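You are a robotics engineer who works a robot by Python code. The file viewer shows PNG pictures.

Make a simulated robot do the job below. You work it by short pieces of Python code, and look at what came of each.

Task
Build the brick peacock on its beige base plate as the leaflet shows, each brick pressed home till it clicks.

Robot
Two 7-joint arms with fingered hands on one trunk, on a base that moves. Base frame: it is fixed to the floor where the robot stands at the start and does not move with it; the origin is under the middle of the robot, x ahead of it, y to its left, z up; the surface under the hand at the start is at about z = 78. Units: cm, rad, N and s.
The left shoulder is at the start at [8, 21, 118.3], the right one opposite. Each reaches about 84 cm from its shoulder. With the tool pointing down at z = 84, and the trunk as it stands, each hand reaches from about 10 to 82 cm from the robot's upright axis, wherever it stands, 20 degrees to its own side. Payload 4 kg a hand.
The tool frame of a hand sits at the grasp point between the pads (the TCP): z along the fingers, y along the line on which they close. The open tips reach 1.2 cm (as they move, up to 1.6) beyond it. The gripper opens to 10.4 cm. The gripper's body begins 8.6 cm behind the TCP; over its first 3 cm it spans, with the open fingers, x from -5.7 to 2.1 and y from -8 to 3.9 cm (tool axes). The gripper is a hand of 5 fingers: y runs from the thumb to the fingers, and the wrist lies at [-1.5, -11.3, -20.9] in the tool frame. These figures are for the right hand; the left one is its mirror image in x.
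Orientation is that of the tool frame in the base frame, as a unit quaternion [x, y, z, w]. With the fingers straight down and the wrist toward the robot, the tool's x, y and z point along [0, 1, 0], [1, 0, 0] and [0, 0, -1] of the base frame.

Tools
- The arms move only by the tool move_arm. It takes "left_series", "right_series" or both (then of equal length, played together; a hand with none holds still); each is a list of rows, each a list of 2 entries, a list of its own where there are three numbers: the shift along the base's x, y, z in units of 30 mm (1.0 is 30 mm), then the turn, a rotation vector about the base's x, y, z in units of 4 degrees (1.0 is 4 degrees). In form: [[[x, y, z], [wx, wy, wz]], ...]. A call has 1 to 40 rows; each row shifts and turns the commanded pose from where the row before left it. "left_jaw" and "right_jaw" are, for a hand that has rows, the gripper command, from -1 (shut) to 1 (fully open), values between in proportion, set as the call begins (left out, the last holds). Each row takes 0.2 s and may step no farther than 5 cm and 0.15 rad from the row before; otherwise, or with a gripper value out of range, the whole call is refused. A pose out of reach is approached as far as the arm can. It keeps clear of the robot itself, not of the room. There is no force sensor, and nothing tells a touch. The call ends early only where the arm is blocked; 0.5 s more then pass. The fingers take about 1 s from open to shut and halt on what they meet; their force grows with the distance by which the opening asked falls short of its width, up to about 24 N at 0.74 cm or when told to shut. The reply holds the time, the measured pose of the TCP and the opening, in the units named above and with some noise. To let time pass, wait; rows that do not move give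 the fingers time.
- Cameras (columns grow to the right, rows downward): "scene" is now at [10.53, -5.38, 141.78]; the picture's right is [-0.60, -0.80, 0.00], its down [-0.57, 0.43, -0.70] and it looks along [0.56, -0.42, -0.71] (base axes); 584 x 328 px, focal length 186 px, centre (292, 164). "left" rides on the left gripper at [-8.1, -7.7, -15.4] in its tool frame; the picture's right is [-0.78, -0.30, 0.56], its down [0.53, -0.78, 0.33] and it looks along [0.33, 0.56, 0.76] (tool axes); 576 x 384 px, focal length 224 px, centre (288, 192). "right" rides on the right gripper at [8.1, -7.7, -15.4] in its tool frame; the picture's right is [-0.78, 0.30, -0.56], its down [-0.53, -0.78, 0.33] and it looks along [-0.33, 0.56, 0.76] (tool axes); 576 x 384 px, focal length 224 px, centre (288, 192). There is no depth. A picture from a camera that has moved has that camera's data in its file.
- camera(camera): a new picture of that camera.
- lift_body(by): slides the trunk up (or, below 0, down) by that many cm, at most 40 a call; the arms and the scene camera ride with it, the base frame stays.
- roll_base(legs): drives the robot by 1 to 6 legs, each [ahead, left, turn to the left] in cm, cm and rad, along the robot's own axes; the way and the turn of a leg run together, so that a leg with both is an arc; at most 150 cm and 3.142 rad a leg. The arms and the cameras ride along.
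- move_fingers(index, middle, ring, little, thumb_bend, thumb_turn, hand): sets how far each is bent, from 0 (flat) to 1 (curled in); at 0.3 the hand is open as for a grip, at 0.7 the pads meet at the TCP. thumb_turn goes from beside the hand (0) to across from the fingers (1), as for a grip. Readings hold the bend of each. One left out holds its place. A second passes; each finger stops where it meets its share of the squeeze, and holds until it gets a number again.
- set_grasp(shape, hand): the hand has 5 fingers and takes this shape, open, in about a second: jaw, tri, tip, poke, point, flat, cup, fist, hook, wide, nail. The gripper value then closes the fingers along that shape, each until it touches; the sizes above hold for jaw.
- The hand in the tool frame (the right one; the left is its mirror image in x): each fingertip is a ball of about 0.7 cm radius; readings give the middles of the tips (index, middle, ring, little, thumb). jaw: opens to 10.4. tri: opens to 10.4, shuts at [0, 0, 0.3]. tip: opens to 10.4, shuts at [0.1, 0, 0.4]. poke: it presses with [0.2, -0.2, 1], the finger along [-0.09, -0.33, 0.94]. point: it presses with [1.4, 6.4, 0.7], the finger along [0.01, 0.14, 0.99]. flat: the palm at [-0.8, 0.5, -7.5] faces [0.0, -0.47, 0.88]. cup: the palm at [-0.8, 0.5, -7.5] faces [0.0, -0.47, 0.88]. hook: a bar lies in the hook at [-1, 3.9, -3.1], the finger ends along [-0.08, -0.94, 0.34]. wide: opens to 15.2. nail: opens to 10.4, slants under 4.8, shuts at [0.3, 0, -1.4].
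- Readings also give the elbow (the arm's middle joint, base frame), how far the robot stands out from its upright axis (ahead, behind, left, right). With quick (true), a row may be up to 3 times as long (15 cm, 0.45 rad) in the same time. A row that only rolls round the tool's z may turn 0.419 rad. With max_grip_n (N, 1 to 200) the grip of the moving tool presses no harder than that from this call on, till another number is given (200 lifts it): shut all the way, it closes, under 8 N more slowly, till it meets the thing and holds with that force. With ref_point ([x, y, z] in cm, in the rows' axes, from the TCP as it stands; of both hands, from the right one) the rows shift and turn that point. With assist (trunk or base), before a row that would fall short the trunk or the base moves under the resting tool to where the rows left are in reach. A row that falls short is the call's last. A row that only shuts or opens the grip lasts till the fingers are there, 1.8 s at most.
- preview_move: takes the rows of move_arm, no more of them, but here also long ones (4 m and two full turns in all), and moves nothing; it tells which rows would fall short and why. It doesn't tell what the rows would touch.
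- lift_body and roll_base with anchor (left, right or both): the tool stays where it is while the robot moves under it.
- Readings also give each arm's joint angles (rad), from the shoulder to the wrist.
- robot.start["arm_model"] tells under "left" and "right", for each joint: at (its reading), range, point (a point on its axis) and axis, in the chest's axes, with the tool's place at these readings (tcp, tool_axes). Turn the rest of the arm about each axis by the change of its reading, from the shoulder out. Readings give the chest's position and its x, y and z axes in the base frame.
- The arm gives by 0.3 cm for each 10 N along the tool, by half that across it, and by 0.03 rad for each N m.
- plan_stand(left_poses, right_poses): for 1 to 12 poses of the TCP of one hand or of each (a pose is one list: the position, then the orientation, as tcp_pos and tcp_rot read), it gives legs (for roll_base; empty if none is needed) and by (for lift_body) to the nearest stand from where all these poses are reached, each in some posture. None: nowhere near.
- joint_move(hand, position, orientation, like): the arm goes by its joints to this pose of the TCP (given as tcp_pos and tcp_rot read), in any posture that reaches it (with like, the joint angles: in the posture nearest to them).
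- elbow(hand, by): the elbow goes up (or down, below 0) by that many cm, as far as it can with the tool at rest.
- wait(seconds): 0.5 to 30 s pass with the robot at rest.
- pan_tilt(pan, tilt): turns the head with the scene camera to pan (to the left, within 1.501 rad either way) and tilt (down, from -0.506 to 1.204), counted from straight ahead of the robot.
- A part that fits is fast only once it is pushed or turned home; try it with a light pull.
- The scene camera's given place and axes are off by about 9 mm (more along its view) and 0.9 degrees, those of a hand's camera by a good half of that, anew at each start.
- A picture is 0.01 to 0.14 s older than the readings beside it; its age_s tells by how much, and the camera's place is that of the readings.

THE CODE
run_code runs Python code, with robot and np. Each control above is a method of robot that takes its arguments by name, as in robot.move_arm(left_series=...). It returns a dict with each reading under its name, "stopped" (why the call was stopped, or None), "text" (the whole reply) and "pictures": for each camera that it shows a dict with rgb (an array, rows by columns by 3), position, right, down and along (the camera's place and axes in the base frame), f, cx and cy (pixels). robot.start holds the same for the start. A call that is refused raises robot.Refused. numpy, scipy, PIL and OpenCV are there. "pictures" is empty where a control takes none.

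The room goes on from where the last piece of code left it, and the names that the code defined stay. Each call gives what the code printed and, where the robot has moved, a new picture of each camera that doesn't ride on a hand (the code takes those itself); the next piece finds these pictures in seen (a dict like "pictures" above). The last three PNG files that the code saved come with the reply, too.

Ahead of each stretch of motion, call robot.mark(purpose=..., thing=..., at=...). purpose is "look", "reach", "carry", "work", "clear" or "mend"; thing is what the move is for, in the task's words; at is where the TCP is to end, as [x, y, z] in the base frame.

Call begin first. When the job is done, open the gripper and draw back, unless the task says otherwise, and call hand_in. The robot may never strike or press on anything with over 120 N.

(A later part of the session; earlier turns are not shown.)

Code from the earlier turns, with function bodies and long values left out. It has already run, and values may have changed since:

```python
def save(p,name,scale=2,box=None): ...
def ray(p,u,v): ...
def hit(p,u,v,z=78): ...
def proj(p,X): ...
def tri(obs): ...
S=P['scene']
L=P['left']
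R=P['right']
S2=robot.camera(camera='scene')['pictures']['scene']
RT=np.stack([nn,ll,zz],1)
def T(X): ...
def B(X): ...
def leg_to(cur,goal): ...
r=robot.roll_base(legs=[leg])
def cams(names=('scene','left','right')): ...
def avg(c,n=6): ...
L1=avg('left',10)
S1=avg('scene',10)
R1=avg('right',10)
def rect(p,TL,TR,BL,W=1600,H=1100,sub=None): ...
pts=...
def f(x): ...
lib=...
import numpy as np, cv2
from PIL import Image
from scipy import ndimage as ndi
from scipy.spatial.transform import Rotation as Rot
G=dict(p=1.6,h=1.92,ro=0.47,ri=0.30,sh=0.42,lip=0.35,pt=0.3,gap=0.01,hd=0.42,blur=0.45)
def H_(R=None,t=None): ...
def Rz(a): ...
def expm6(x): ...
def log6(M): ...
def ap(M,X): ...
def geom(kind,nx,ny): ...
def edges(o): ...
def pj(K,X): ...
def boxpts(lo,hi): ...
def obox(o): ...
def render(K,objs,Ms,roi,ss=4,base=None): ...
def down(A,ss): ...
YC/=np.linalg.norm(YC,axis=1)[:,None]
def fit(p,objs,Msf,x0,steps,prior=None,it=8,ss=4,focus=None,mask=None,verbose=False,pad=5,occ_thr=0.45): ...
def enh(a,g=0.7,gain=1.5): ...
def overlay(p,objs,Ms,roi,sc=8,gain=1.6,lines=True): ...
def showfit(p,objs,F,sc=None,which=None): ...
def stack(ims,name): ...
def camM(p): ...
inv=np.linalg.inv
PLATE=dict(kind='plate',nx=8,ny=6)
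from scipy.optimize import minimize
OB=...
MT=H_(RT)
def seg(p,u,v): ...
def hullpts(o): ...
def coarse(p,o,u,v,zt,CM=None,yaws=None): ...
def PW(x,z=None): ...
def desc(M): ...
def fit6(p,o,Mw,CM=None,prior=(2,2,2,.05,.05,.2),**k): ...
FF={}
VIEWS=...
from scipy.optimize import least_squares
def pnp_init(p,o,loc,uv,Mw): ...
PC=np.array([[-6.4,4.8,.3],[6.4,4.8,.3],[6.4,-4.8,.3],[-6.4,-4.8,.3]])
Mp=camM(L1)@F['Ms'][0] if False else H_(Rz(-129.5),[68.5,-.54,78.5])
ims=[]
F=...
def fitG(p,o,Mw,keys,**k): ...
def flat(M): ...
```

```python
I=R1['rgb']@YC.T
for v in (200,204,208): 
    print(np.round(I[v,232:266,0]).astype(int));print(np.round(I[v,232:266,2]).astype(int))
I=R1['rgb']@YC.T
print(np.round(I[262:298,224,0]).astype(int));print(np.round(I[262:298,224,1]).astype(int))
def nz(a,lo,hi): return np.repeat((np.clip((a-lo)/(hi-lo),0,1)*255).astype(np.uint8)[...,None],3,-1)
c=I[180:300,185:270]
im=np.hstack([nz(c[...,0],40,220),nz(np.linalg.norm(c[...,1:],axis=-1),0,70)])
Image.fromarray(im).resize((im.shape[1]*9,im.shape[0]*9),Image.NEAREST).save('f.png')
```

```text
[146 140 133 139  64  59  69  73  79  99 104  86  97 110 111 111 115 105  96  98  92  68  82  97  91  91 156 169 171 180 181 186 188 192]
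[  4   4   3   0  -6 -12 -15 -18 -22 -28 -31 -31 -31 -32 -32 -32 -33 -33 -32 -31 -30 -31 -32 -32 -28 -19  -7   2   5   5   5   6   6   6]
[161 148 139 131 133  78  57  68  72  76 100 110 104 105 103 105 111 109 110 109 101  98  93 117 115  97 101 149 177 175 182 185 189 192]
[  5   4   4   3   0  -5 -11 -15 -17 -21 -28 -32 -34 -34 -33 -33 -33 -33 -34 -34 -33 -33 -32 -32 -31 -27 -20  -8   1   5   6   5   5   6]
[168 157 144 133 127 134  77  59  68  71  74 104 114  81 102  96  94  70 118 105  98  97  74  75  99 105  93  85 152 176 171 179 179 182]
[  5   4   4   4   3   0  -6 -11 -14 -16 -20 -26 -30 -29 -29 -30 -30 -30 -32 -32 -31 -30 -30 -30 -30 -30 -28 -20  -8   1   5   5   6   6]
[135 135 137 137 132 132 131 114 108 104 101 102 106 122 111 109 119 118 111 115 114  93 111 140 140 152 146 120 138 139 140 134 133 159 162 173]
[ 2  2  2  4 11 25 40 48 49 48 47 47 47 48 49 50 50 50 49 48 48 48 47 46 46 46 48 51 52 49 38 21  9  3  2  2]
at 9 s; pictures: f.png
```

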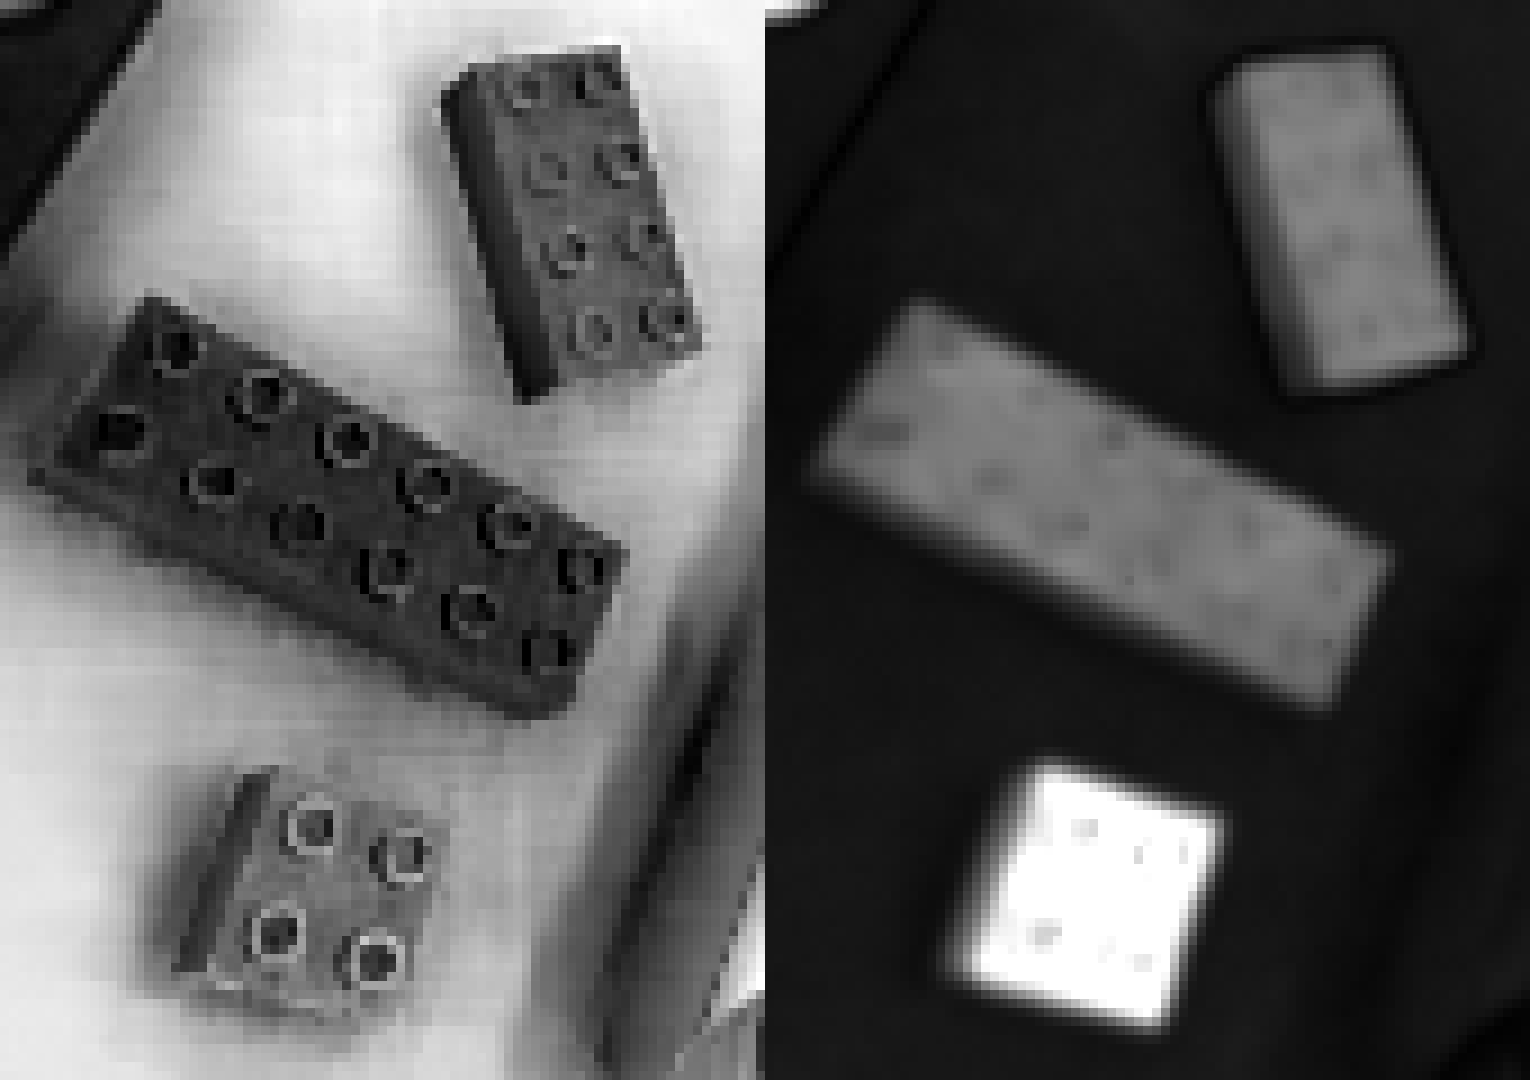

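```python
lib=lib.replace("""def down(A,ss):
    A=cv2.resize(A,(A.shape[1]//ss,A.shape[0]//ss),interpolation=cv2.INTER_AREA)
    return cv2.GaussianBlur(A,(5,5),G['blur'],borderType=cv2.BORDER_REPLICATE)
YC=np.array([[1,1,1],[1,-1,0],[1,1,-2]],float);YC/=np.linalg.norm(YC,axis=1)[:,None]
""","""def bl(A,s): return cv2.GaussianBlur(A,(7,7),s,borderType=cv2.BORDER_REPLICATE)
def down(A,ss):
    A=cv2.resize(A,(A.shape[1]//ss,A.shape[0]//ss),interpolation=cv2.INTER_AREA)
    if A.ndim==3: return np.dstack([bl(A[...,0],G['blur']),bl(A[...,1:],G['cblur'])])
    return bl(A,G['blur'])
YC=np.array([[.299,.587,.114],[-.1687,-.3313,.5],[.5,-.4187,-.0813]])*1.7;YCi=np.linalg.inv(YC)
""").replace("blur=0.45","blur=0.3,cblur=1.0").replace("sh=0.42,lip=0.35,pt=0.3,gap=0.01","sh=0.45,lip=0.45,pt=0.48,gap=0.01").replace("ro=0.47","ro=0.465")
lib=lib.replace("w=np.stack([ok*(bg<0.04),ok,ok],-1).astype(np.float32);w0=w.copy()","w=np.stack([ok*1.0,ok*0.35,ok*0.35],-1).astype(np.float32);w0=w.copy();Cc=np.dstack([bl(C[...,i].copy(),G['cblur']) for i in range(len(ids))]);CC=[C,Cc,Cc]")
lib=lib.replace("ww=w[...,c].ravel();AtA=","A=CC[c].reshape(-1,len(ids));ww=w[...,c].ravel();AtA=")
lib=lib.replace("""            Pm=C@col[ids];r=I-Pm
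            for k in set(oid):
                ck=C[...,oid==k].sum(-1)[...,None];wk=(ck>0.93)*w
                r=r-ck*cv2.GaussianBlur((I-Pm)*wk,(0,0),4)/(cv2.GaussianBlur(wk,(0,0),4)+0.03)
""","""            Pm=np.dstack([CC[c]@col[ids,c] for c in range(3)]);r=I-Pm
            for k in set(oid):
                ck=C[...,oid==k].sum(-1)[...,None];wk=((ck>0.93)*(w0 if k<0 else w)).astype(np.float32);sk=1.3 if k<0 else 4
                r=r-ck*cv2.GaussianBlur((I-Pm)*wk,(0,0),sk)/(cv2.GaussianBlur(wk,(0,0),sk)+0.02)
""").replace("model=(I-r)@YC,","model=(I-r)@YCi.T,").replace("occ_thr=0.45","occ_thr=0.25").replace("w0[...,c]>0]))+0.7","w0[...,c]>0]))+(1.5 if c==0 else 1.0)")
open('bl.py','w').write(lib);exec(lib)
for v,n,keys in [('L','plate',['pt','sh','ro','ri','gap']),('R','plate',['pt','sh','ro','ri','gap']),('L1','plate',['ro','ri','gap']),('R1','purple',['h','sh','ro','ri','gap']),('R1','green',['h','sh','ro','ri','gap']),('R','green',['h','sh','ro','ri','gap']),('R1','orange',['h','sh','ro','ri','gap']),('R1','blue',['h','sh','gap']),('R1','tealA',['h','sh','gap']),('L1','lblue',['h','sh','lip','gap'])]:
    print(v,n,*fitG(VIEWS[v][0],OB[n],flat(FF[v,n]['W']),keys))
```

```text
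L plate {'pt': np.float64(0.608), 'sh': np.float64(0.427), 'ro': np.float64(0.481), 'ri': np.float64(0.302), 'gap': np.float64(0.003)} [ 45.51  52.92  78.87 -78.98  -0.05   0.3 ] [0.01 0.   0.   0.   0.  ]
R plate {'pt': np.float64(0.54), 'sh': np.float64(0.419), 'ro': np.float64(0.469), 'ri': np.float64(0.331), 'gap': np.float64(0.001)} [ 45.64  54.1   77.7  -79.     0.32   0.33] [0.01 0.01 0.   0.   0.01]
L1 plate {'ro': np.float64(0.477), 'ri': np.float64(0.284), 'gap': np.float64(0.014)} [ 44.06  52.45  79.04 -79.01  -0.01   0.03] [0. 0. 0.]
R1 purple {'h': np.float64(1.898), 'sh': np.float64(0.458), 'ro': np.float64(0.485), 'ri': np.float64(0.279), 'gap': np.float64(0.043)} [52.01 17.55 77.44 41.4   0.03 -0.19] [0.02 0.02 0.01 0.01 0.  ]
R1 green {'h': np.float64(1.911), 'sh': np.float64(0.495), 'ro': np.float64(0.463), 'ri': np.float64(0.294), 'gap': np.float64(0.043)} [44.92 18.87 77.34 90.92  0.06 -0.01] [0.03 0.02 0.01 0.01 0.  ]
R green {'h': np.float64(1.866), 'sh': np.float64(0.446), 'ro': np.float64(0.444), 'ri': np.float64(0.301), 'gap': np.float64(0.036)} [ 45.17  19.93  77.46 -89.3    0.08   0.16] [0.02 0.02 0.01 0.01 0.01]
R1 orange {'h': np.float64(1.902), 'sh': np.float64(0.501), 'ro': np.float64(0.464), 'ri': np.float64(0.282), 'gap': np.float64(0.039)} [39.32 16.54 77.51 97.11  0.02 -0.03] [0.03 0.02 0.01 0.01 0.  ]
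R1 blue {'h': np.float64(1.871), 'sh': np.float64(0.388), 'gap': np.float64(0.068)} [  43.45  -14.07   77.6  -158.53    0.24    0.02] [0.01 0.01 0.  ]
R1 tealA {'h': np.float64(1.872), 'sh': np.float64(0.434), 'gap': np.float64(0.048)} [ 41.51 -24.94  77.24  87.41  -0.24   0.  ] [0.01 0.01 0.01]
L1 lblue {'h': np.float64(1.883), 'sh': np.float64(0.5), 'lip': np.float64(0.706), 'gap': np.float64(-0.025)} [68.98 39.61 78.06 92.19 -0.01 -0.16] [0.02 0.01 0.02 0.  ]
at 9 s; pictures: none, as the robot has not moved
```

```python
G.update(pt=0.6,lip=0.65,gap=0.025,ro=0.47)
for (v,n) in list(FF):
    p=VIEWS[v][0];W=flat(FF[v,n]['W'])
    if n=='plate': W[2,3]-=0.3
    FF[v,n]=fit6(p,OB[n],W,prior=(2,2,2,.02,.02,.2) if n=='plate' else (2,2,2,.006,.006,.2));print(v,n,desc(FF[v,n]['W']))
for v,n,u_,v_ in [('S1','green',306,211),('S1','orange',317,224),('S1','purple',303,195),('S1','blue',385,196),('S1','tealA',411,195),('S1','lblue',243,174),('S','orange',273,230)]:
    p=VIEWS[v][0];x=coarse(p,OB[n],u_,v_,77.8,yaws=[desc(FF['R1',n]['W'])[3]]);F=fit6(p,OB[n],PW(x,77.8),prior=(2,2,.3,.005,.005,.2));FF[v,n]=F;print(v,n,desc(F['W']))
for v in ('S','S2'):
    p=VIEWS[v][0];uv=np.array([(546,559),(635,563),(610,621),(515,618)])/3 if v=='S' else np.array([(1272,718),(1340,822),(1265,829),(1200,724)])/3
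    FF[v,'plate']=fit6(p,PLATE,pnp_init(p,PLATE,PC,uv,Mp),prior=(2,2,2,.02,.02,.2));print(v,desc(FF[v,'plate']['W']))
```

```text
R1 green [45.   18.78 77.07 90.75  0.64  0.11]
R1 orange [39.34 16.48 77.31 97.11 -0.08  0.05]
R1 purple [52.13 17.49 77.2  41.43 -0.06 -0.68]
L plate [ 45.5   52.91  78.87 -78.98  -0.04   0.35]
R plate [ 45.64  54.1   77.63 -79.03   0.32   0.39]
L1 plate [ 44.06  52.44  78.91 -79.02  -0.13   0.12]
S1 plate [ 44.28  54.6   77.88 -79.28   0.27   0.46]
R green [ 45.25  19.92  77.28 -89.24   0.24   0.54]
R orange [39.66 17.49 77.19  7.16 -0.31  0.16]
R1 blue [  43.58  -14.55   77.15 -158.26    0.54   -0.2 ]
R1 tealA [ 41.5  -24.84  77.25  87.6   -0.92  -0.08]
R1 lblue [69.47 40.51 77.51 92.24 -0.48 -0.52]
R lblue [69.7  41.57 77.62 91.15 -0.04 -0.06]
L1 lblue [68.75 39.72 78.29 92.63 -0.34 -0.85]
L1 gsA [82.83 43.92 77.91 29.69 -0.13 -0.2 ]
R1 gsA [83.36 44.94 77.24 29.   -0.35  0.03]
R gsA [82.98 45.71 77.77 26.63 -0.09 -0.11]
S1 green [43.68 20.42 77.67 90.66  0.02 -0.01]
S1 orange [38.05 18.03 77.76 95.82 -0.08 -0.02]
S1 purple [50.86 19.04 77.52 40.87  0.01  0.  ]
S1 blue [  42.4   -13.05   77.01 -158.28   -0.01   -0.07]
S1 tealA [ 40.22 -23.24  77.22  87.92  -0.49  -0.04]
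S1 lblue [68.55 41.99 77.54 89.25 -0.07 -0.12]
S orange [38.04 17.95 77.54 97.96 -0.   -0.02]
S [ 44.42  55.05  77.32 -78.9    1.13   0.49]
S2 [ 44.61  54.54  76.19 -78.74   1.1    0.21]
at 9 s; pictures: none, as the robot has not moved
```

```python
DC={c:np.zeros(6) for c in ('left','right','scene')}
def kp(o):
    a,b,h,pl,st=geom(o['kind'],o['nx'],o['ny']);return np.array([[sx*a*.8,sy*b*.8,h] for sx in(-1,1) for sy in(-1,1)])
def bundle(FF,VIEWS,odo=(0.3,0.3,0.004),verbose=True,zprior=(78,0.5),kin=(0.04,0.002)):
    keys=list(FF);names=sorted({n for v,n in keys});stands=sorted({VIEWS[v][2] for v,n in keys});vs=sorted({v for v,n in keys})
    o0={n:desc(FF[[k for k in keys if k[1]==n][0]]['W'])[[0,1,3]] for n in names}
    cn=['left','right','scene'];no=len(names);ns=len(stands)
    x0=np.r_[np.concatenate([DC[c] for c in cn]),77.8,np.concatenate([o0[n] for n in names]),np.zeros(3*ns),np.zeros(6*len(vs))]
    obs=[]
    for v,n in keys:
        p=VIEWS[v][0];K=(p['f'],p['cx'],p['cy']);k=kp(OB[n.split('#')[0]])
        dy=desc(FF[v,n]['W'])[3]-o0[n][2];q=np.round(dy/90)*90
        obs.append((v,n,K,k,pj(K,ap(FF[v,n]['Ms'][0]@H_(Rz(-q)),k)),camM(p)))
    i0=19+3*no;i1=i0+3*ns
    def unpack(x):
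        dc={c:x[6*i:6*i+6] for i,c in enumerate(cn)};ob={n:PW(x[19+3*i:22+3*i],x[18]) for i,n in enumerate(names)}
        sd={s:x[i0+3*i:i0+3*i+3] for i,s in enumerate(stands)};vv={v:x[i1+6*i:i1+6*i+6] for i,v in enumerate(vs)};return dc,ob,sd,vv
    def f(x,det=False):
        dc,ob,sd,vv=unpack(x);r=[]
        for v,n,K,k,uv,CM in obs:
            s=sd[VIEWS[v][2]];So=H_(None,[50,-10,0])@expm6([s[0],s[1],0,0,0,s[2]])@H_(None,[-50,10,0])
            e=pj(K,ap(inv(So@CM@expm6(vv[v])@expm6(dc[VIEWS[v][1]]))@ob[n],k))-uv
            if det: print(v,n,np.round(e.mean(0),2),np.round(e.std(),2))
            r.append(e.ravel()/(0.06 if n.startswith('plate') else 0.25))
        for c in cn: r.append(dc[c]/(np.array([.35,.35,.5,.006,.006,.006])*(1.7 if c=='scene' else 1)))
        for s in stands: r.append(sd[s]/(np.array(odo) if s!=REFS else 1e-4))
        for v in vs: r.append(vv[v]/np.repeat(kin,3))
        r.append([(x[18]-zprior[0])/zprior[1]])
        return np.concatenate(r)
    s=least_squares(f,x0,x_scale='jac',loss='soft_l1',f_scale=2,max_nfev=30);dc,ob,sd,vv=unpack(s.x);cov=np.sqrt(np.diag(inv(s.jac.T@s.jac)))
    if verbose:
        f(s.x,True);print('cost',2*s.cost,len(s.fun)-len(s.x))
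    for i,c in enumerate(cn): print(c,dc[c][:3],np.degrees(dc[c][3:]),'sd',cov[6*i:6*i+3],np.degrees(cov[6*i+3:6*i+6]))
    print('z',s.x[18],cov[18],{k:v*[1,1,57.3] for k,v in sd.items()})
    for n in names: print(n,desc(ob[n])[:4])
    return dc,ob,s.x[18],sd
REFS=1
dc,ob,ZT,sd=bundle(FF,VIEWS)
```

```text
R1 green [-0.03 -0.02] 0.07
R1 orange [0.03 0.04] 0.03
R1 purple [0.02 0.03] 0.05
L plate [-0.01 -0.  ] 0.06
R plate [ 0. -0.] 0.04
L1 plate [-0.    0.01] 0.04
S1 plate [0.02 0.  ] 0.03
R green [0.02 0.05] 0.03
R orange [ 0.01 -0.02] 0.02
R1 blue [0.01 0.01] 0.02
R1 tealA [ 0.01 -0.02] 0.1
R1 lblue [-0.07 -0.01] 0.05
R lblue [-0.    0.01] 0.06
L1 lblue [ 0.04 -0.09] 0.15
L1 gsA [ 0.04 -0.03] 0.17
R1 gsA [ 0.07 -0.03] 0.09
R gsA [-0.08 -0.13] 0.13
S1 green [-0.04 -0.01] 0.05
S1 orange [-0.15  0.03] 0.11
S1 purple [-0.09 -0.03] 0.04
S1 blue [-0.04 -0.01] 0.03
S1 tealA [0.01 0.04] 0.04
S1 lblue [-0.11 -0.05] 0.11
S orange [0.07 0.  ] 0.07
S plate [-0. -0.] 0.08
S2 plate [-0.  0.] 0.14
cost 119.06512004647155 184
left [-0.71  0.52  1.52] [0.26 0.05 0.35] sd [0.21 0.19 0.27] [0.15 0.13 0.18]
right [-0.28 -0.4  -1.04] [-0.65 -0.11  0.04] sd [0.22 0.19 0.26] [0.16 0.13 0.18]
scene [-0.14 -0.95  0.06] [-0.3   0.65 -0.18] sd [0.15 0.29 0.25] [0.15 0.18 0.17]
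z 77.96015159442061 0.30700250644281235 {0: array([-0.26, -0.18,  0.01]), 1: array([ 0.,  0., -0.])}
blue [  42.6   -13.9    77.96 -158.51]
green [44.2  19.49 77.96 90.57]
gsA [82.18 45.13 77.96 28.45]
lblue [68.82 41.   77.96 91.55]
orange [38.59 17.11 77.96 96.83]
plate [ 44.84  53.72  77.96 -79.44]
purple [51.29 18.13 77.96 41.22]
tealA [ 40.51 -24.4   77.96  87.42]
at 9 s; pictures: none, as the robot has not moved
```

```python
DC.update(dc)
def CW(p,c): return camM(p)@expm6(DC[c])
def toolM(r,h): return H_(Rot.from_quat(r[h+'_tcp_rot']).as_matrix(),r[h+'_tcp_pos'])
def tips_img(p,h,r,roi,sc=8,raw=True):
    im=overlay(p,[],[],roi,sc,gain=2.2);K=(p['f'],p['cx'],p['cy'])
    for CM,col in ([(camM(p),(255,0,0))] if raw else [])+[(CW(p,h),(0,255,0))]:
        X=ap(inv(CM)@toolM(r,h),r[h+'_fingertips'])
        for x in X:
            d=x/np.linalg.norm(x);a=np.cross(d,[0,1,0]);a/=np.linalg.norm(a);b=np.cross(d,a);t=np.linspace(0,2*np.pi,30)[:,None]
            q=(pj(K,x+0.7*(a*np.cos(t)+b*np.sin(t)))-roi[:2])*sc
            cv2.polylines(im,[q.astype(np.int32)],False,col,1,cv2.LINE_AA)
    return im
stack([np.hstack([tips_img(R1,'right',r,(280,150,370,220)),tips_img(R1,'right',r,(230,260,320,330))]),np.hstack([tips_img(L1,'left',r,(215,140,305,210)),tips_img(L1,'left',r,(280,270,370,340))])],'f.png')
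for h,p in(('left',L1),('right',R1)): print(inv(toolM(r,h))@camM(p), inv(toolM(r,h))@CW(p,h))
```

```text
[[ -0.77   0.54   0.33  -8.04]
 [ -0.3   -0.78   0.56  -7.69]
 [  0.56   0.33   0.76 -15.3 ]
 [  0.     0.     0.     1.  ]] [[ -0.77   0.54   0.33  -6.7 ]
 [ -0.3   -0.77   0.56  -7.03]
 [  0.56   0.33   0.76 -14.37]
 [  0.     0.     0.     1.  ]]
[[ -0.78  -0.53  -0.33   8.05]
 [  0.29  -0.78   0.56  -7.56]
 [ -0.56   0.33   0.76 -15.38]
 [  0.     0.     0.     1.  ]] [[ -0.78  -0.53  -0.34   8.83]
 [  0.29  -0.78   0.55  -7.91]
 [ -0.55   0.33   0.77 -16.14]
 [  0.     0.     0.     1.  ]]
at 9 s; pictures: f.png
```

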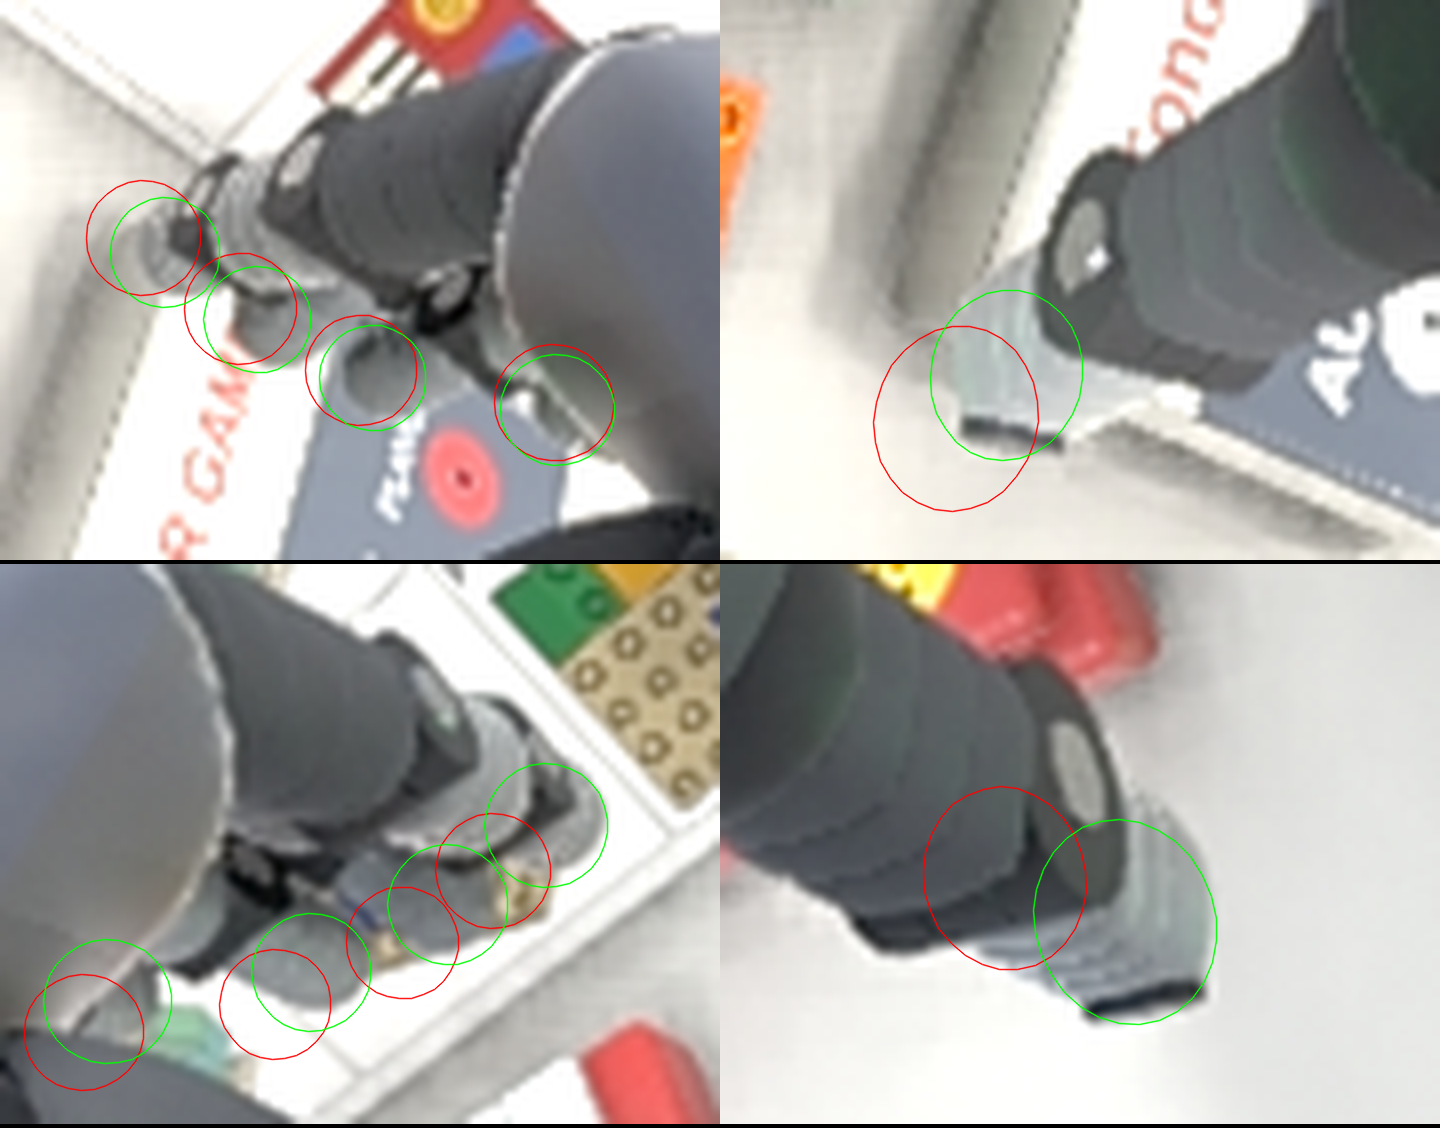

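```python
def cal(p,c):
    M=CW(p,c);q=dict(p);q.update(position=M[:3,3],right=M[:3,0],down=M[:3,1],along=M[:3,2]);return q
cL,cR,cS,cS2,cL1,cR1,cS1=[cal(VIEWS[v][0],VIEWS[v][1]) for v in('L','R','S','S2','L1','R1','S1')]
def t3(name,obs):
    X,e=tri(obs);print(name,T(X),np.abs(e).max())
t3('peacock TL',[(cL1,162/2.5,411/2.5),(cS1,155/3,417/3),(cS,384/3,273/3),(cS2,1416/3,428/3)])
t3('peacock BR',[(cL1,876/2.5,348/2.5),(cS1,642/3,581/3),(cS,642/3,502/3),(cR,553/2,204/2),(cR1,196/2.5,77/2.5)])
t3('peacock TR',[(cS1,579/3,359/3),(cS,640/3,302/3),(cR,823/2,48/2),(cS2,1752/3,648/3)])
t3('peacock foot',[(cR,657/2,221/2),(cS2,1586/3,800/3),(cS,692/3,429/3)])
t3('piano TL',[(cS1,716/3,321/3),(cS,762/3,300/3),(cR,915/2,205/2)])
t3('piano TR',[(cS1,1007/3,289/3),(cS,1063/3,337/3),(cR1,1154/2.5,253/2.5)])
t3('piano BL',[(cS1,755/3,533/3),(cR,621/2,325/2),(cR1,480/2.5,215/2.5),(cL1,1052/2.5,148/2.5)])
print('piano foot',T(hit(cL1,908/2.5,52/2.5,78)))
t3('ball',[(cS1,838/3,636/3),(cS,720/3,608/3),(cR,466/2,379/2),(cR1,388/2.5,496/2.5)])
t3('joy FL top',[(cS1,756/3,606/3),(cR,523/2,301/2),(cR1,329/2.5,305/2.5),(cL1,1219/2.5,258/2.5)])
t3('joy FR top',[(cS1,848/3,587/3),(cR,556/2,418/2),(cR1,524/2.5,420/2.5)])
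print('joy near',T(hit(cR1,142/2.5,490/2.5,81.5)),T(hit(cR1,408/2.5,608/2.5,81.5)))
print('console',T(hit(cR1,632/2.5,750/2.5,78)),T(hit(cR1,735/2.5,440/2.5,78)),T(hit(cR1,660/2.5,720/2.5,81.5)),T(hit(cR1,825/2.5,822/2.5,81.5)))
print('wall',T(hit(cS1,700/3,434/3)),T(hit(cS1,1050/3,388/3)),T(hit(cL1,745/2.5,152/2.5)))
print('piano toy',T(hit(cL1,835/2.5,705/2.5,79)),T(hit(cL1,745/2.5,494/2.5,80)))
print('tan',[T(hit(cL1,u/2.5,v/2.5,79)) for u,v in[(1080,156),(1164,155),(1131,222),(1049,220)]])
print('edge',T(hit(cS1,1606/3,549/3)),T(hit(cS1,60/3,951/3)),T(hit(cR1,0,604/2.5)))
for n,(u,v) in pts.items(): print(n,T(hit(cS1,u/3,v/3,79.2)))
robot.mark(purpose="reach",thing="green 2x6 brick",at=[float(x) for x in B([44.2,19.9,79.7])])
r=robot.set_grasp(shape='tri',hand='right')
print(r['right_fingertips'],r['right_bend'],r['right_gripper_width'],r['right_tcp_pos'],r['right_tcp_rot'])
```

```text
peacock TL [ 75.16  95.74 104.41] 0.6
peacock BR [61.54 53.16 78.54] 2.8
peacock TR [ 76.09  53.71 104.59] 0.9
peacock foot [80.27 54.06 78.29] 0.6
piano TL [ 80.45  37.17 104.83] 0.9
piano TR [ 80.68  -4.18 104.65] 0.4
piano BL [66.11 37.35 78.74] 0.8
piano foot [85.65 37.2  78.  ]
ball [41.97 29.85 87.11] 1.2
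joy FL top [51.57 38.54 81.63] 1.4
joy FR top [50.39 26.93 83.79] 1.3
joy near [39.2  38.09 81.5 ] [39.39 26.52 81.5 ]
console [37.99 10.67 78.  ] [63.45 11.49 78.  ] [39.63 11.25 81.5 ] [38.24 -2.78 81.5 ]
wall [91.76 44.3  78.  ] [ 89.29 -22.28  78.  ] [91.59 52.29 78.  ]
piano toy [41.9  66.07 79.  ] [56.55 65.73 80.  ]
tan [array([63.88, 37.01, 79.  ]), array([60.17, 34.68, 79.  ]), array([57.68, 38.29, 79.  ]), array([61.23, 40.74, 79.  ])]
edge [ 32.59 -83.73  78.  ] [ 33.86 101.93  78.  ] [33.62 39.74 78.  ]
green26 [44.06 19.48 79.2 ]
orange [38.35 17.15 79.2 ]
purple [51.18 18.2  79.2 ]
lblue [68.55 41.03 79.2 ]
gsA [81.22 44.99 79.2 ]
gsB [ 52.98 -19.24  79.2 ]
blue23 [ 42.52 -13.59  79.2 ]
tealA [ 40.3 -24.2  79.2]
yA [ 44.06 -33.63  79.2 ]
blueR [ 38.59 -45.71  79.2 ]
tealB [ 42.55 -64.2   79.2 ]
yB [ 48.39 -70.61  79.2 ]
plate [43.73 53.42 79.2 ]
red [43.67 98.33 79.2 ]
tan [60.34 37.82 79.2 ]
[[0.85, 5.83, 0.32], [-0.88, 5.91, 0.4], [-2.53, -0.83, -5.14], [-3.63, -0.94, -5.63], [0.02, -5.98, 0.18]] [0.31, 0.3, 0.92, 0.92, 0.3, 0.97] 10.22 [40.9, -20.36, 97.4] [0.941, 0.338, 0.0, -0.001]
at 10 s; pictures: scene
```

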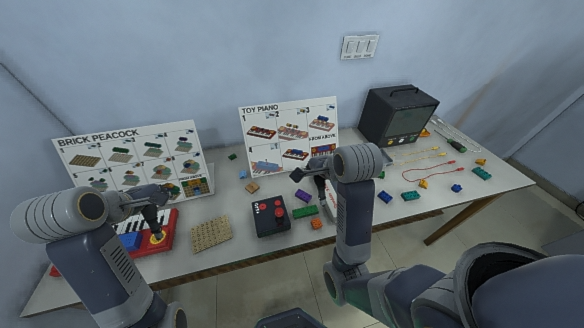

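```python
from scipy.spatial.transform import Slerp
R0=np.array([[0,1,0],[1,0,0],[0,0,-1.]])
def TP(n,l,z,yaw=0,tx=0,ty=0):
    """tool pose from table-frame numbers; tx, ty: lean about the tool's own x, y (deg)"""
    return H_(RT@Rz(yaw)@R0@Rot.from_euler('xy',[tx,ty],degrees=True).as_matrix(),B([n,l,z]))
def tdesc(M): return desc(M@H_(R0.T))
ST=dict(r=r)
def upd(r): ST['r']=r; return r
def cur(h): return toolM(ST['r'],h)
def path_rows(M0,wps,v=4.0,w=0.12,rnd=3.0,nmin=2,ease=2.0):
    Ms=[M0]+list(wps);Pp=[M0[:3,3]];Q=[Rot.from_matrix(M0[:3,:3]).as_quat()]
    for A,Bm in zip(Ms[:-1],Ms[1:]):
        sl=Slerp([0,1],Rot.from_matrix([A[:3,:3],Bm[:3,:3]]));d=np.linalg.norm(Bm[:3,3]-A[:3,3]);an=np.linalg.norm(Rot.from_matrix(Bm[:3,:3]@A[:3,:3].T).as_rotvec())
        k=max(2,int(np.ceil(max(d,an*v/w)/0.1)))
        for t in np.linspace(0,1,k+1)[1:]:
            Pp.append(A[:3,3]+t*(Bm[:3,3]-A[:3,3]));q=sl(t).as_quat();Q.append(q if q@Q[-1]>0 else -q)
    X=np.c_[np.array(Pp),np.array(Q)]
    if len(wps)>1 and rnd>0:
        k=min(int(rnd/0.1),len(X)-1);Xe=np.vstack([2*X[0]-X[k:0:-1],X,2*X[-1]-X[-2:-k-2:-1]]);ker=np.hanning(2*k+3)[1:-1];ker/=ker.sum()
        X=np.stack([np.convolve(Xe[:,j],ker,'valid') for j in range(7)],1)
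    Rr=Rot.from_quat(X[:,3:]);ds=np.maximum(np.linalg.norm(np.diff(X[:,:3],axis=0),axis=1)/v,(Rr[1:]*Rr[:-1].inv()).magnitude()/w);s=np.r_[0,np.cumsum(ds+1e-9)]
    N=max(nmin,int(np.ceil(s[-1])))
    while True:
        k=np.arange(N)+.5;vel=np.minimum(1,np.minimum(k,N-k)/ease+0.1)
        if vel.sum()>=s[-1]: break
        N+=1
    si=np.r_[0,np.cumsum(vel)]/vel.sum()*s[-1];Y=np.stack([np.interp(si,s,X[:,j]) for j in range(7)],1);Rr=Rot.from_quat(Y[:,3:])
    return [[[float(a) for a in (Y[i+1,:3]-Y[i,:3])/3],[float(a) for a in np.degrees((Rr[i+1]*Rr[i].inv()).as_rotvec())/4]] for i in range(N)]
def jw(wd): return float(np.clip(2*wd/10.3-1,-1,1))
def rep(h,r=None):
    r=r or ST['r'];print(h,'t',r['time'],'stop',r['stopped'],'tcp',tdesc(toolM(r,h)),'w',r[h+'_gripper_width'],'tips',np.array(r[h+'_fingertips'])[[0,1,4]].tolist(),'q',r[h+'_joint angles'])
def go(h,wps,width=None,M0=None,extra={},pre=0,post=0,**k):
    if isinstance(wps,np.ndarray): wps=[wps]
    Z=[[[0,0,0],[0,0,0]]]
    a={h+'_series':Z*pre+path_rows(cur(h) if M0 is None else M0,wps,**k)+Z*post}
    if width is not None: a[h+'_jaw']=jw(width)
    r=upd(robot.move_arm(**a,**extra));rep(h);return r
def pv(h,wps,**k):
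    if isinstance(wps,np.ndarray): wps=[wps]
    r=robot.preview_move(**{h+'_series':path_rows(cur(h),wps,**k)});print(r['text'][:900]);return r
def mark(purpose,thing,M): robot.mark(purpose=purpose,thing=thing,at=[round(float(x),2) for x in M[:3,3]])
print(tdesc(cur('right')),tdesc(cur('left')))
pv('right',[TP(44.2,19.5,85,0.6),TP(44.2,19.5,80,0.6),TP(44.2,19.5,92,0.6),TP(48,53,92,10.6),TP(48,53,81,10.6)])
r=go('right',TP(44.2,19.5,85,0.6),width=4.3)
print(r['text'])
R2=avg('right',6);VIEWS['R2']=(R2,'right',1)
save(dict(rgb=enh(R2['rgb'])),'r.png',2.5)
```

```text
[41.76 18.54 97.4  -0.08  0.11  0.04] [43.16 60.71 96.64 -0.19  0.15 -0.07]
every row is in reach
right fingertips at the last pose, as now bent (base frame): [[76.3, -6.3, 80.7], [75.3, -7.6, 80.6], [69.1, -4.6, 86.1], [68.3, -5.4, 86.6], [66.8, 0.6, 80.8]]
right t 12.1 stop None tcp [43.97 19.44 85.01  0.39 -0.18 -0.19] w 4.39 tips [[0.91, 2.87, 0.41], [-0.94, 2.94, 0.21], [-0.05, -3.02, 0.32]] q [-0.227, 0.138, 0.15, 1.995, -0.061, -1.482, 0.047]
time: 12.1
left_tcp_pos: [74.28, 5.44, 96.64]
left_tcp_rot: [0.941, 0.337, -0.001, -0.001]
left_gripper_width: 10.39
left_shape: jaw
left_bend: [0.3, 0.3, 0.3, 0.3, 0.3, 0.97]
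left_fingertips: [[-0.58, 5.85, 0.28], [0.98, 5.85, 0.36], [2.8, 5.95, -0.02], [4.28, 5.74, -1.91], [0.01, -5.9, 0.24]]
left_joint angles: [0.164, 0.482, 0.016, 2.126, 0.11, -1.967, -0.105]
left_elbow: [57.57, 23.94, 90.46]
right_tcp_pos: [43.01, -21.49, 85.01]
right_tcp_rot: [0.94, 0.342, -0.001, 0.002]
right_gripper_width: 4.39
right_shape: tri
right_bend: [0.53, 0.54, 0.95, 0.96, 0.52, 1.0]
right_fingertips: [[0.91, 2.87, 0.41], [-0.94, 2.94, 0.21], [-2.48, -0.71, -5.53], [-3.68, -0.87, -6.07], [-0.05, -3.02, 0.32]]
right_joint angles: [-0.227, 0.138, 0.15, 1.995, -0.061, -1.482, 0.047]
right_elbow: [18.02, 4.42, 88.37]
right joints allow a turn about the tool's z of: [3.491, -3.84]
trunk travel left (down, up): [-55.8, 28.2]
robot x, y, heading: [27.22, 25.08, -0.884]
stands out: [52.4, 27.0, 30.3, 28.7]
chest position: [27.28, 24.6, 118.27]
chest axes: [[0.6348, -0.7727, -0.002], [0.7727, 0.6348, -0.0002], [0.0014, -0.0014, 1.0]]
head pan, tilt: [-0.25, 0.798]
at 12 s; pictures: scene, r.png
```

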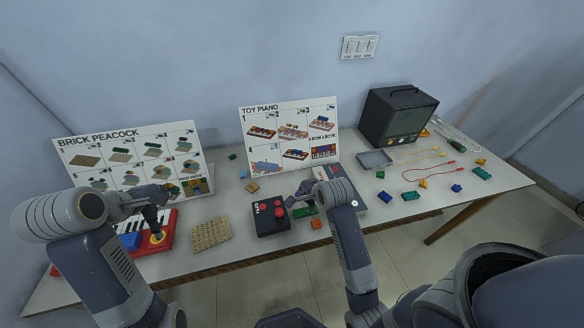

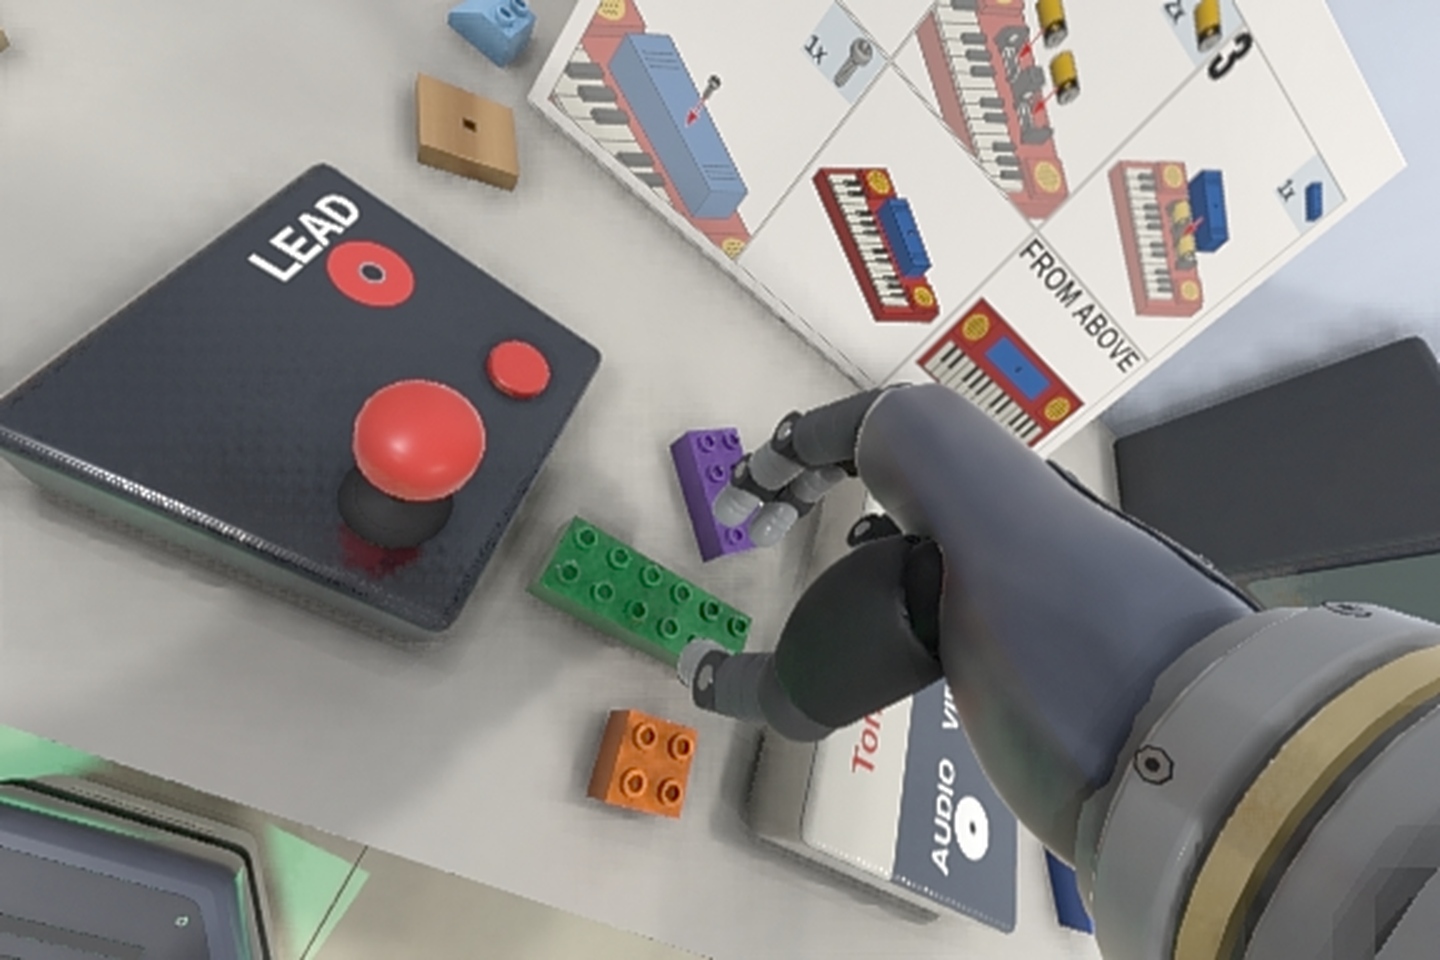

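```python
WO=dict(ob)
def addview(v,names,show=True,**k):
    p,c,_=VIEWS[v];ims=[]
    for n in names:
        o=OB[n.split('#')[0]]
        F=fit6(p,o,WO[n],CM=CW(p,c),prior=(2,2,2,.02,.02,.2) if n.startswith('plate') else (2,2,2,.005,.005,.2),**k);FF[v,n]=F;print(v,n,desc(F['W']),F['rms']);ims.append(showfit(p,[o],F))
    if show: stack(ims,'f.png')
addview('R2',['green','orange','purple'])
dc,ob,ZT,sd=bundle(FF,VIEWS,verbose=False)
L2=avg('left',3);print(L2['position'],L1['position'],np.abs(L2['rgb']-L1['rgb']).mean())
for h,p in(('left',L2),('right',R2)): print((inv(cur(h))@camM(p))[:3,3],Rot.from_matrix((inv(cur(h))@camM(p))[:3,:3]).as_rotvec()*57.3)
for h,p in(('left',L),('right',R)): print((inv(toolM(robot.start,h))@camM(p))[:3,3],Rot.from_matrix((inv(toolM(robot.start,h))@camM(p))[:3,:3]).as_rotvec()*57.3)
print({k:v for k,v in robot.camera(camera='right').items() if k!='pictures'})
```

```text
R2 green [44.02 19.63 77.93 90.32  0.46  0.31] [6.95 0.65 1.77]
R2 orange [38.43 17.27 77.99 96.61  0.49 -0.1 ] [8.46 2.46 2.26]
R2 purple [51.29 18.18 77.74 41.32  0.08 -0.5 ] [7.31 1.36 0.48]
left [-0.8   0.28  1.69] [0.43 0.13 0.34] sd [0.22 0.19 0.28] [0.17 0.15 0.18]
right [-0.27 -0.68 -0.82] [-0.57 -0.11  0.02] sd [0.22 0.2  0.26] [0.15 0.12 0.18]
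scene [-0.26 -1.08  0.29] [-0.27  0.64 -0.27] sd [0.15 0.29 0.26] [0.15 0.19 0.17]
z 77.90026213940912 0.3072041217363562 {0: array([-0.22, -0.35, -0.12]), 1: array([ 0., -0., -0.])}
blue [  42.92  -13.66   77.9  -158.51]
green [44.51 19.67 77.9  90.55]
gsA [82.57 45.34 77.9  28.44]
lblue [69.17 41.2  77.9  91.53]
orange [38.91 17.29 77.9  96.74]
plate [ 45.17  53.91  77.9  -79.43]
purple [51.63 18.31 77.9  41.28]
tealA [ 40.83 -24.12  77.9   87.47]
[ 63.     6.13 111.93] [ 62.83   6.19 112.05] 4.032709770045654
[ -8.3   -7.73 -15.26] [ -38.74  -38.54 -143.56]
[  8.18  -7.66 -15.4 ] [-38.66  38.43 143.73]
[ -8.16  -7.54 -15.33] [ -38.61  -38.64 -143.6 ]
[  8.1   -7.79 -15.51] [-38.62  38.64 143.57]
{'stopped': None, 'text': 'taken', 'taken': ''}
at 12 s; pictures: f.png
```

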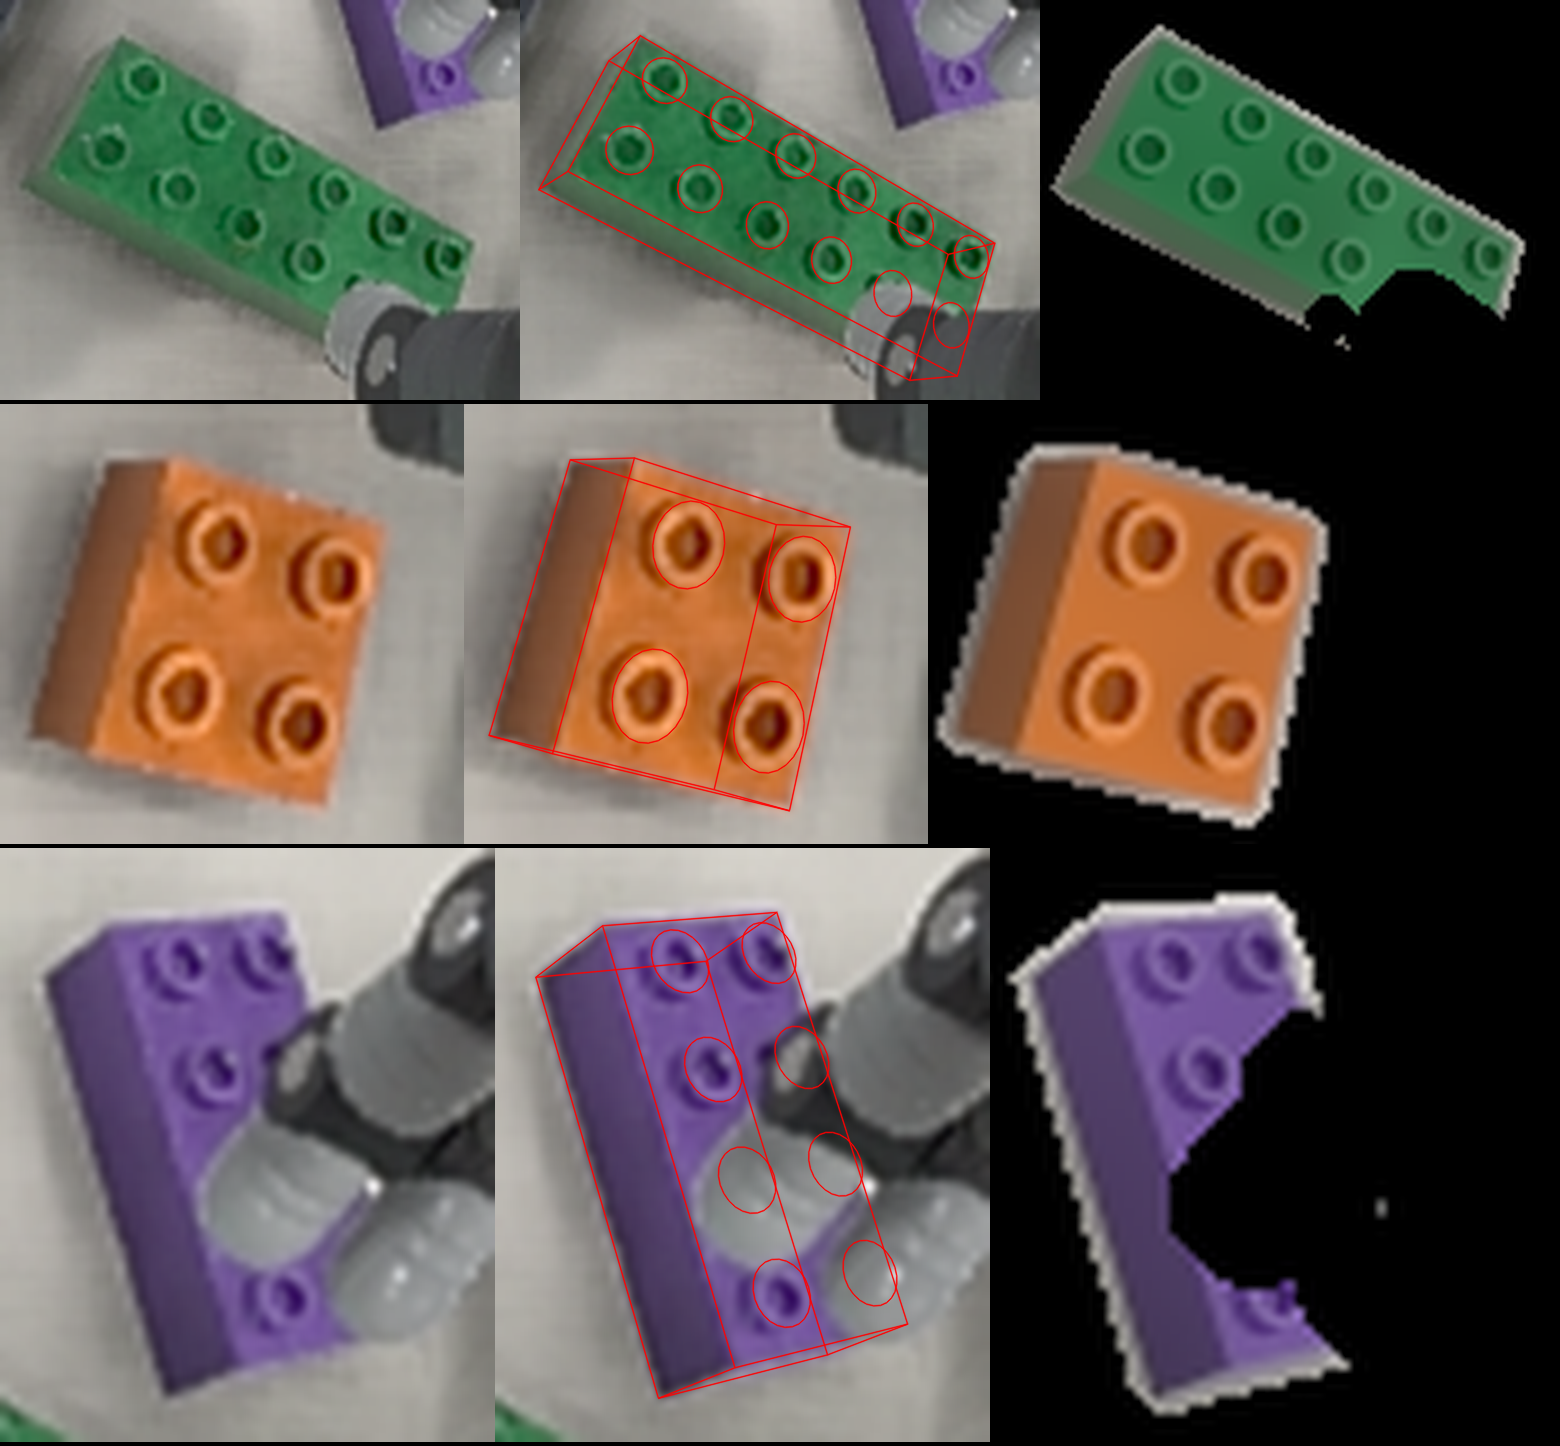

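```python
MP={'left':[],'right':[]}
for h,p in(('left',L),('right',R)): MP[h].append(inv(toolM(robot.start,h))@camM(p))
for h,p in(('left',L2),('right',R2)): MP[h].append(inv(cur(h))@camM(p))
MIR=np.diag([-1,1,1,1.])
def mount(h):
    Ms=MP[h]+[MIR@M@MIR for M in MP['left' if h=='right' else 'right']]
    return H_(Rot.from_matrix([M[:3,:3] for M in Ms]).mean().as_matrix(),np.mean([M[:3,3] for M in Ms],0))
def toolP(p,h): return camM(p)@inv(mount(h))
def cur(h):
    p=robot.camera(camera=h)['pictures'][h];return toolP(p,h)
def snap(name,h,n=5,stand=None):
    p=avg(h,n);VIEWS[name]=(p,h,ST.get('stand',1) if stand is None else stand);p['r']=ST['r']
    if h!='scene' and ST.get('last') != (h,ST['r']['time']):
        M=inv(toolM(ST['r'],h))@camM(p)
        if np.linalg.norm(M[:3,3]-mount(h)[:3,3])<0.4: MP[h].append(M)
        ST['last']=(h,ST['r']['time'])
    return p
print(tdesc(cur('right')))
mark('reach','green 2x6 brick',TP(44.05,19.63,79.65,0.4))
r=go('right',TP(44.05,19.63,79.65,0.4),v=2.0)
p=snap('R3','right');print(tdesc(toolP(p,'right')))
addview('R3',['green','orange'],show=False)
stack([tips_img(p,'right',r,(190,160,360,320),6,raw=False)],'r.png')
print('brick in tool',(inv(toolP(p,'right'))@FF['R3','green']['W'])[:3,3])
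```

```text
[43.96 19.42 85.02  0.28 -0.09 -0.17]
right t 13.5 stop None tcp [44.11 19.72 79.59  0.39  0.08 -0.22] w 4.39 tips [[0.91, 2.94, 0.39], [-0.94, 2.94, 0.21], [-0.05, -3.02, 0.32]] q [-0.234, 0.042, 0.14, 1.887, -0.061, -1.281, 0.079]
[44.08 19.72 79.63  0.4   0.06 -0.17]
R3 green [44.11 19.7  77.87 90.03  0.6   0.44] [5.84 0.69 1.76]
R3 orange [38.51 17.34 77.98 96.49  0.12 -0.15] [16.12  3.58  3.43]
brick in tool [-0.02  0.03  1.76]
at 13 s; pictures: scene, r.png
```

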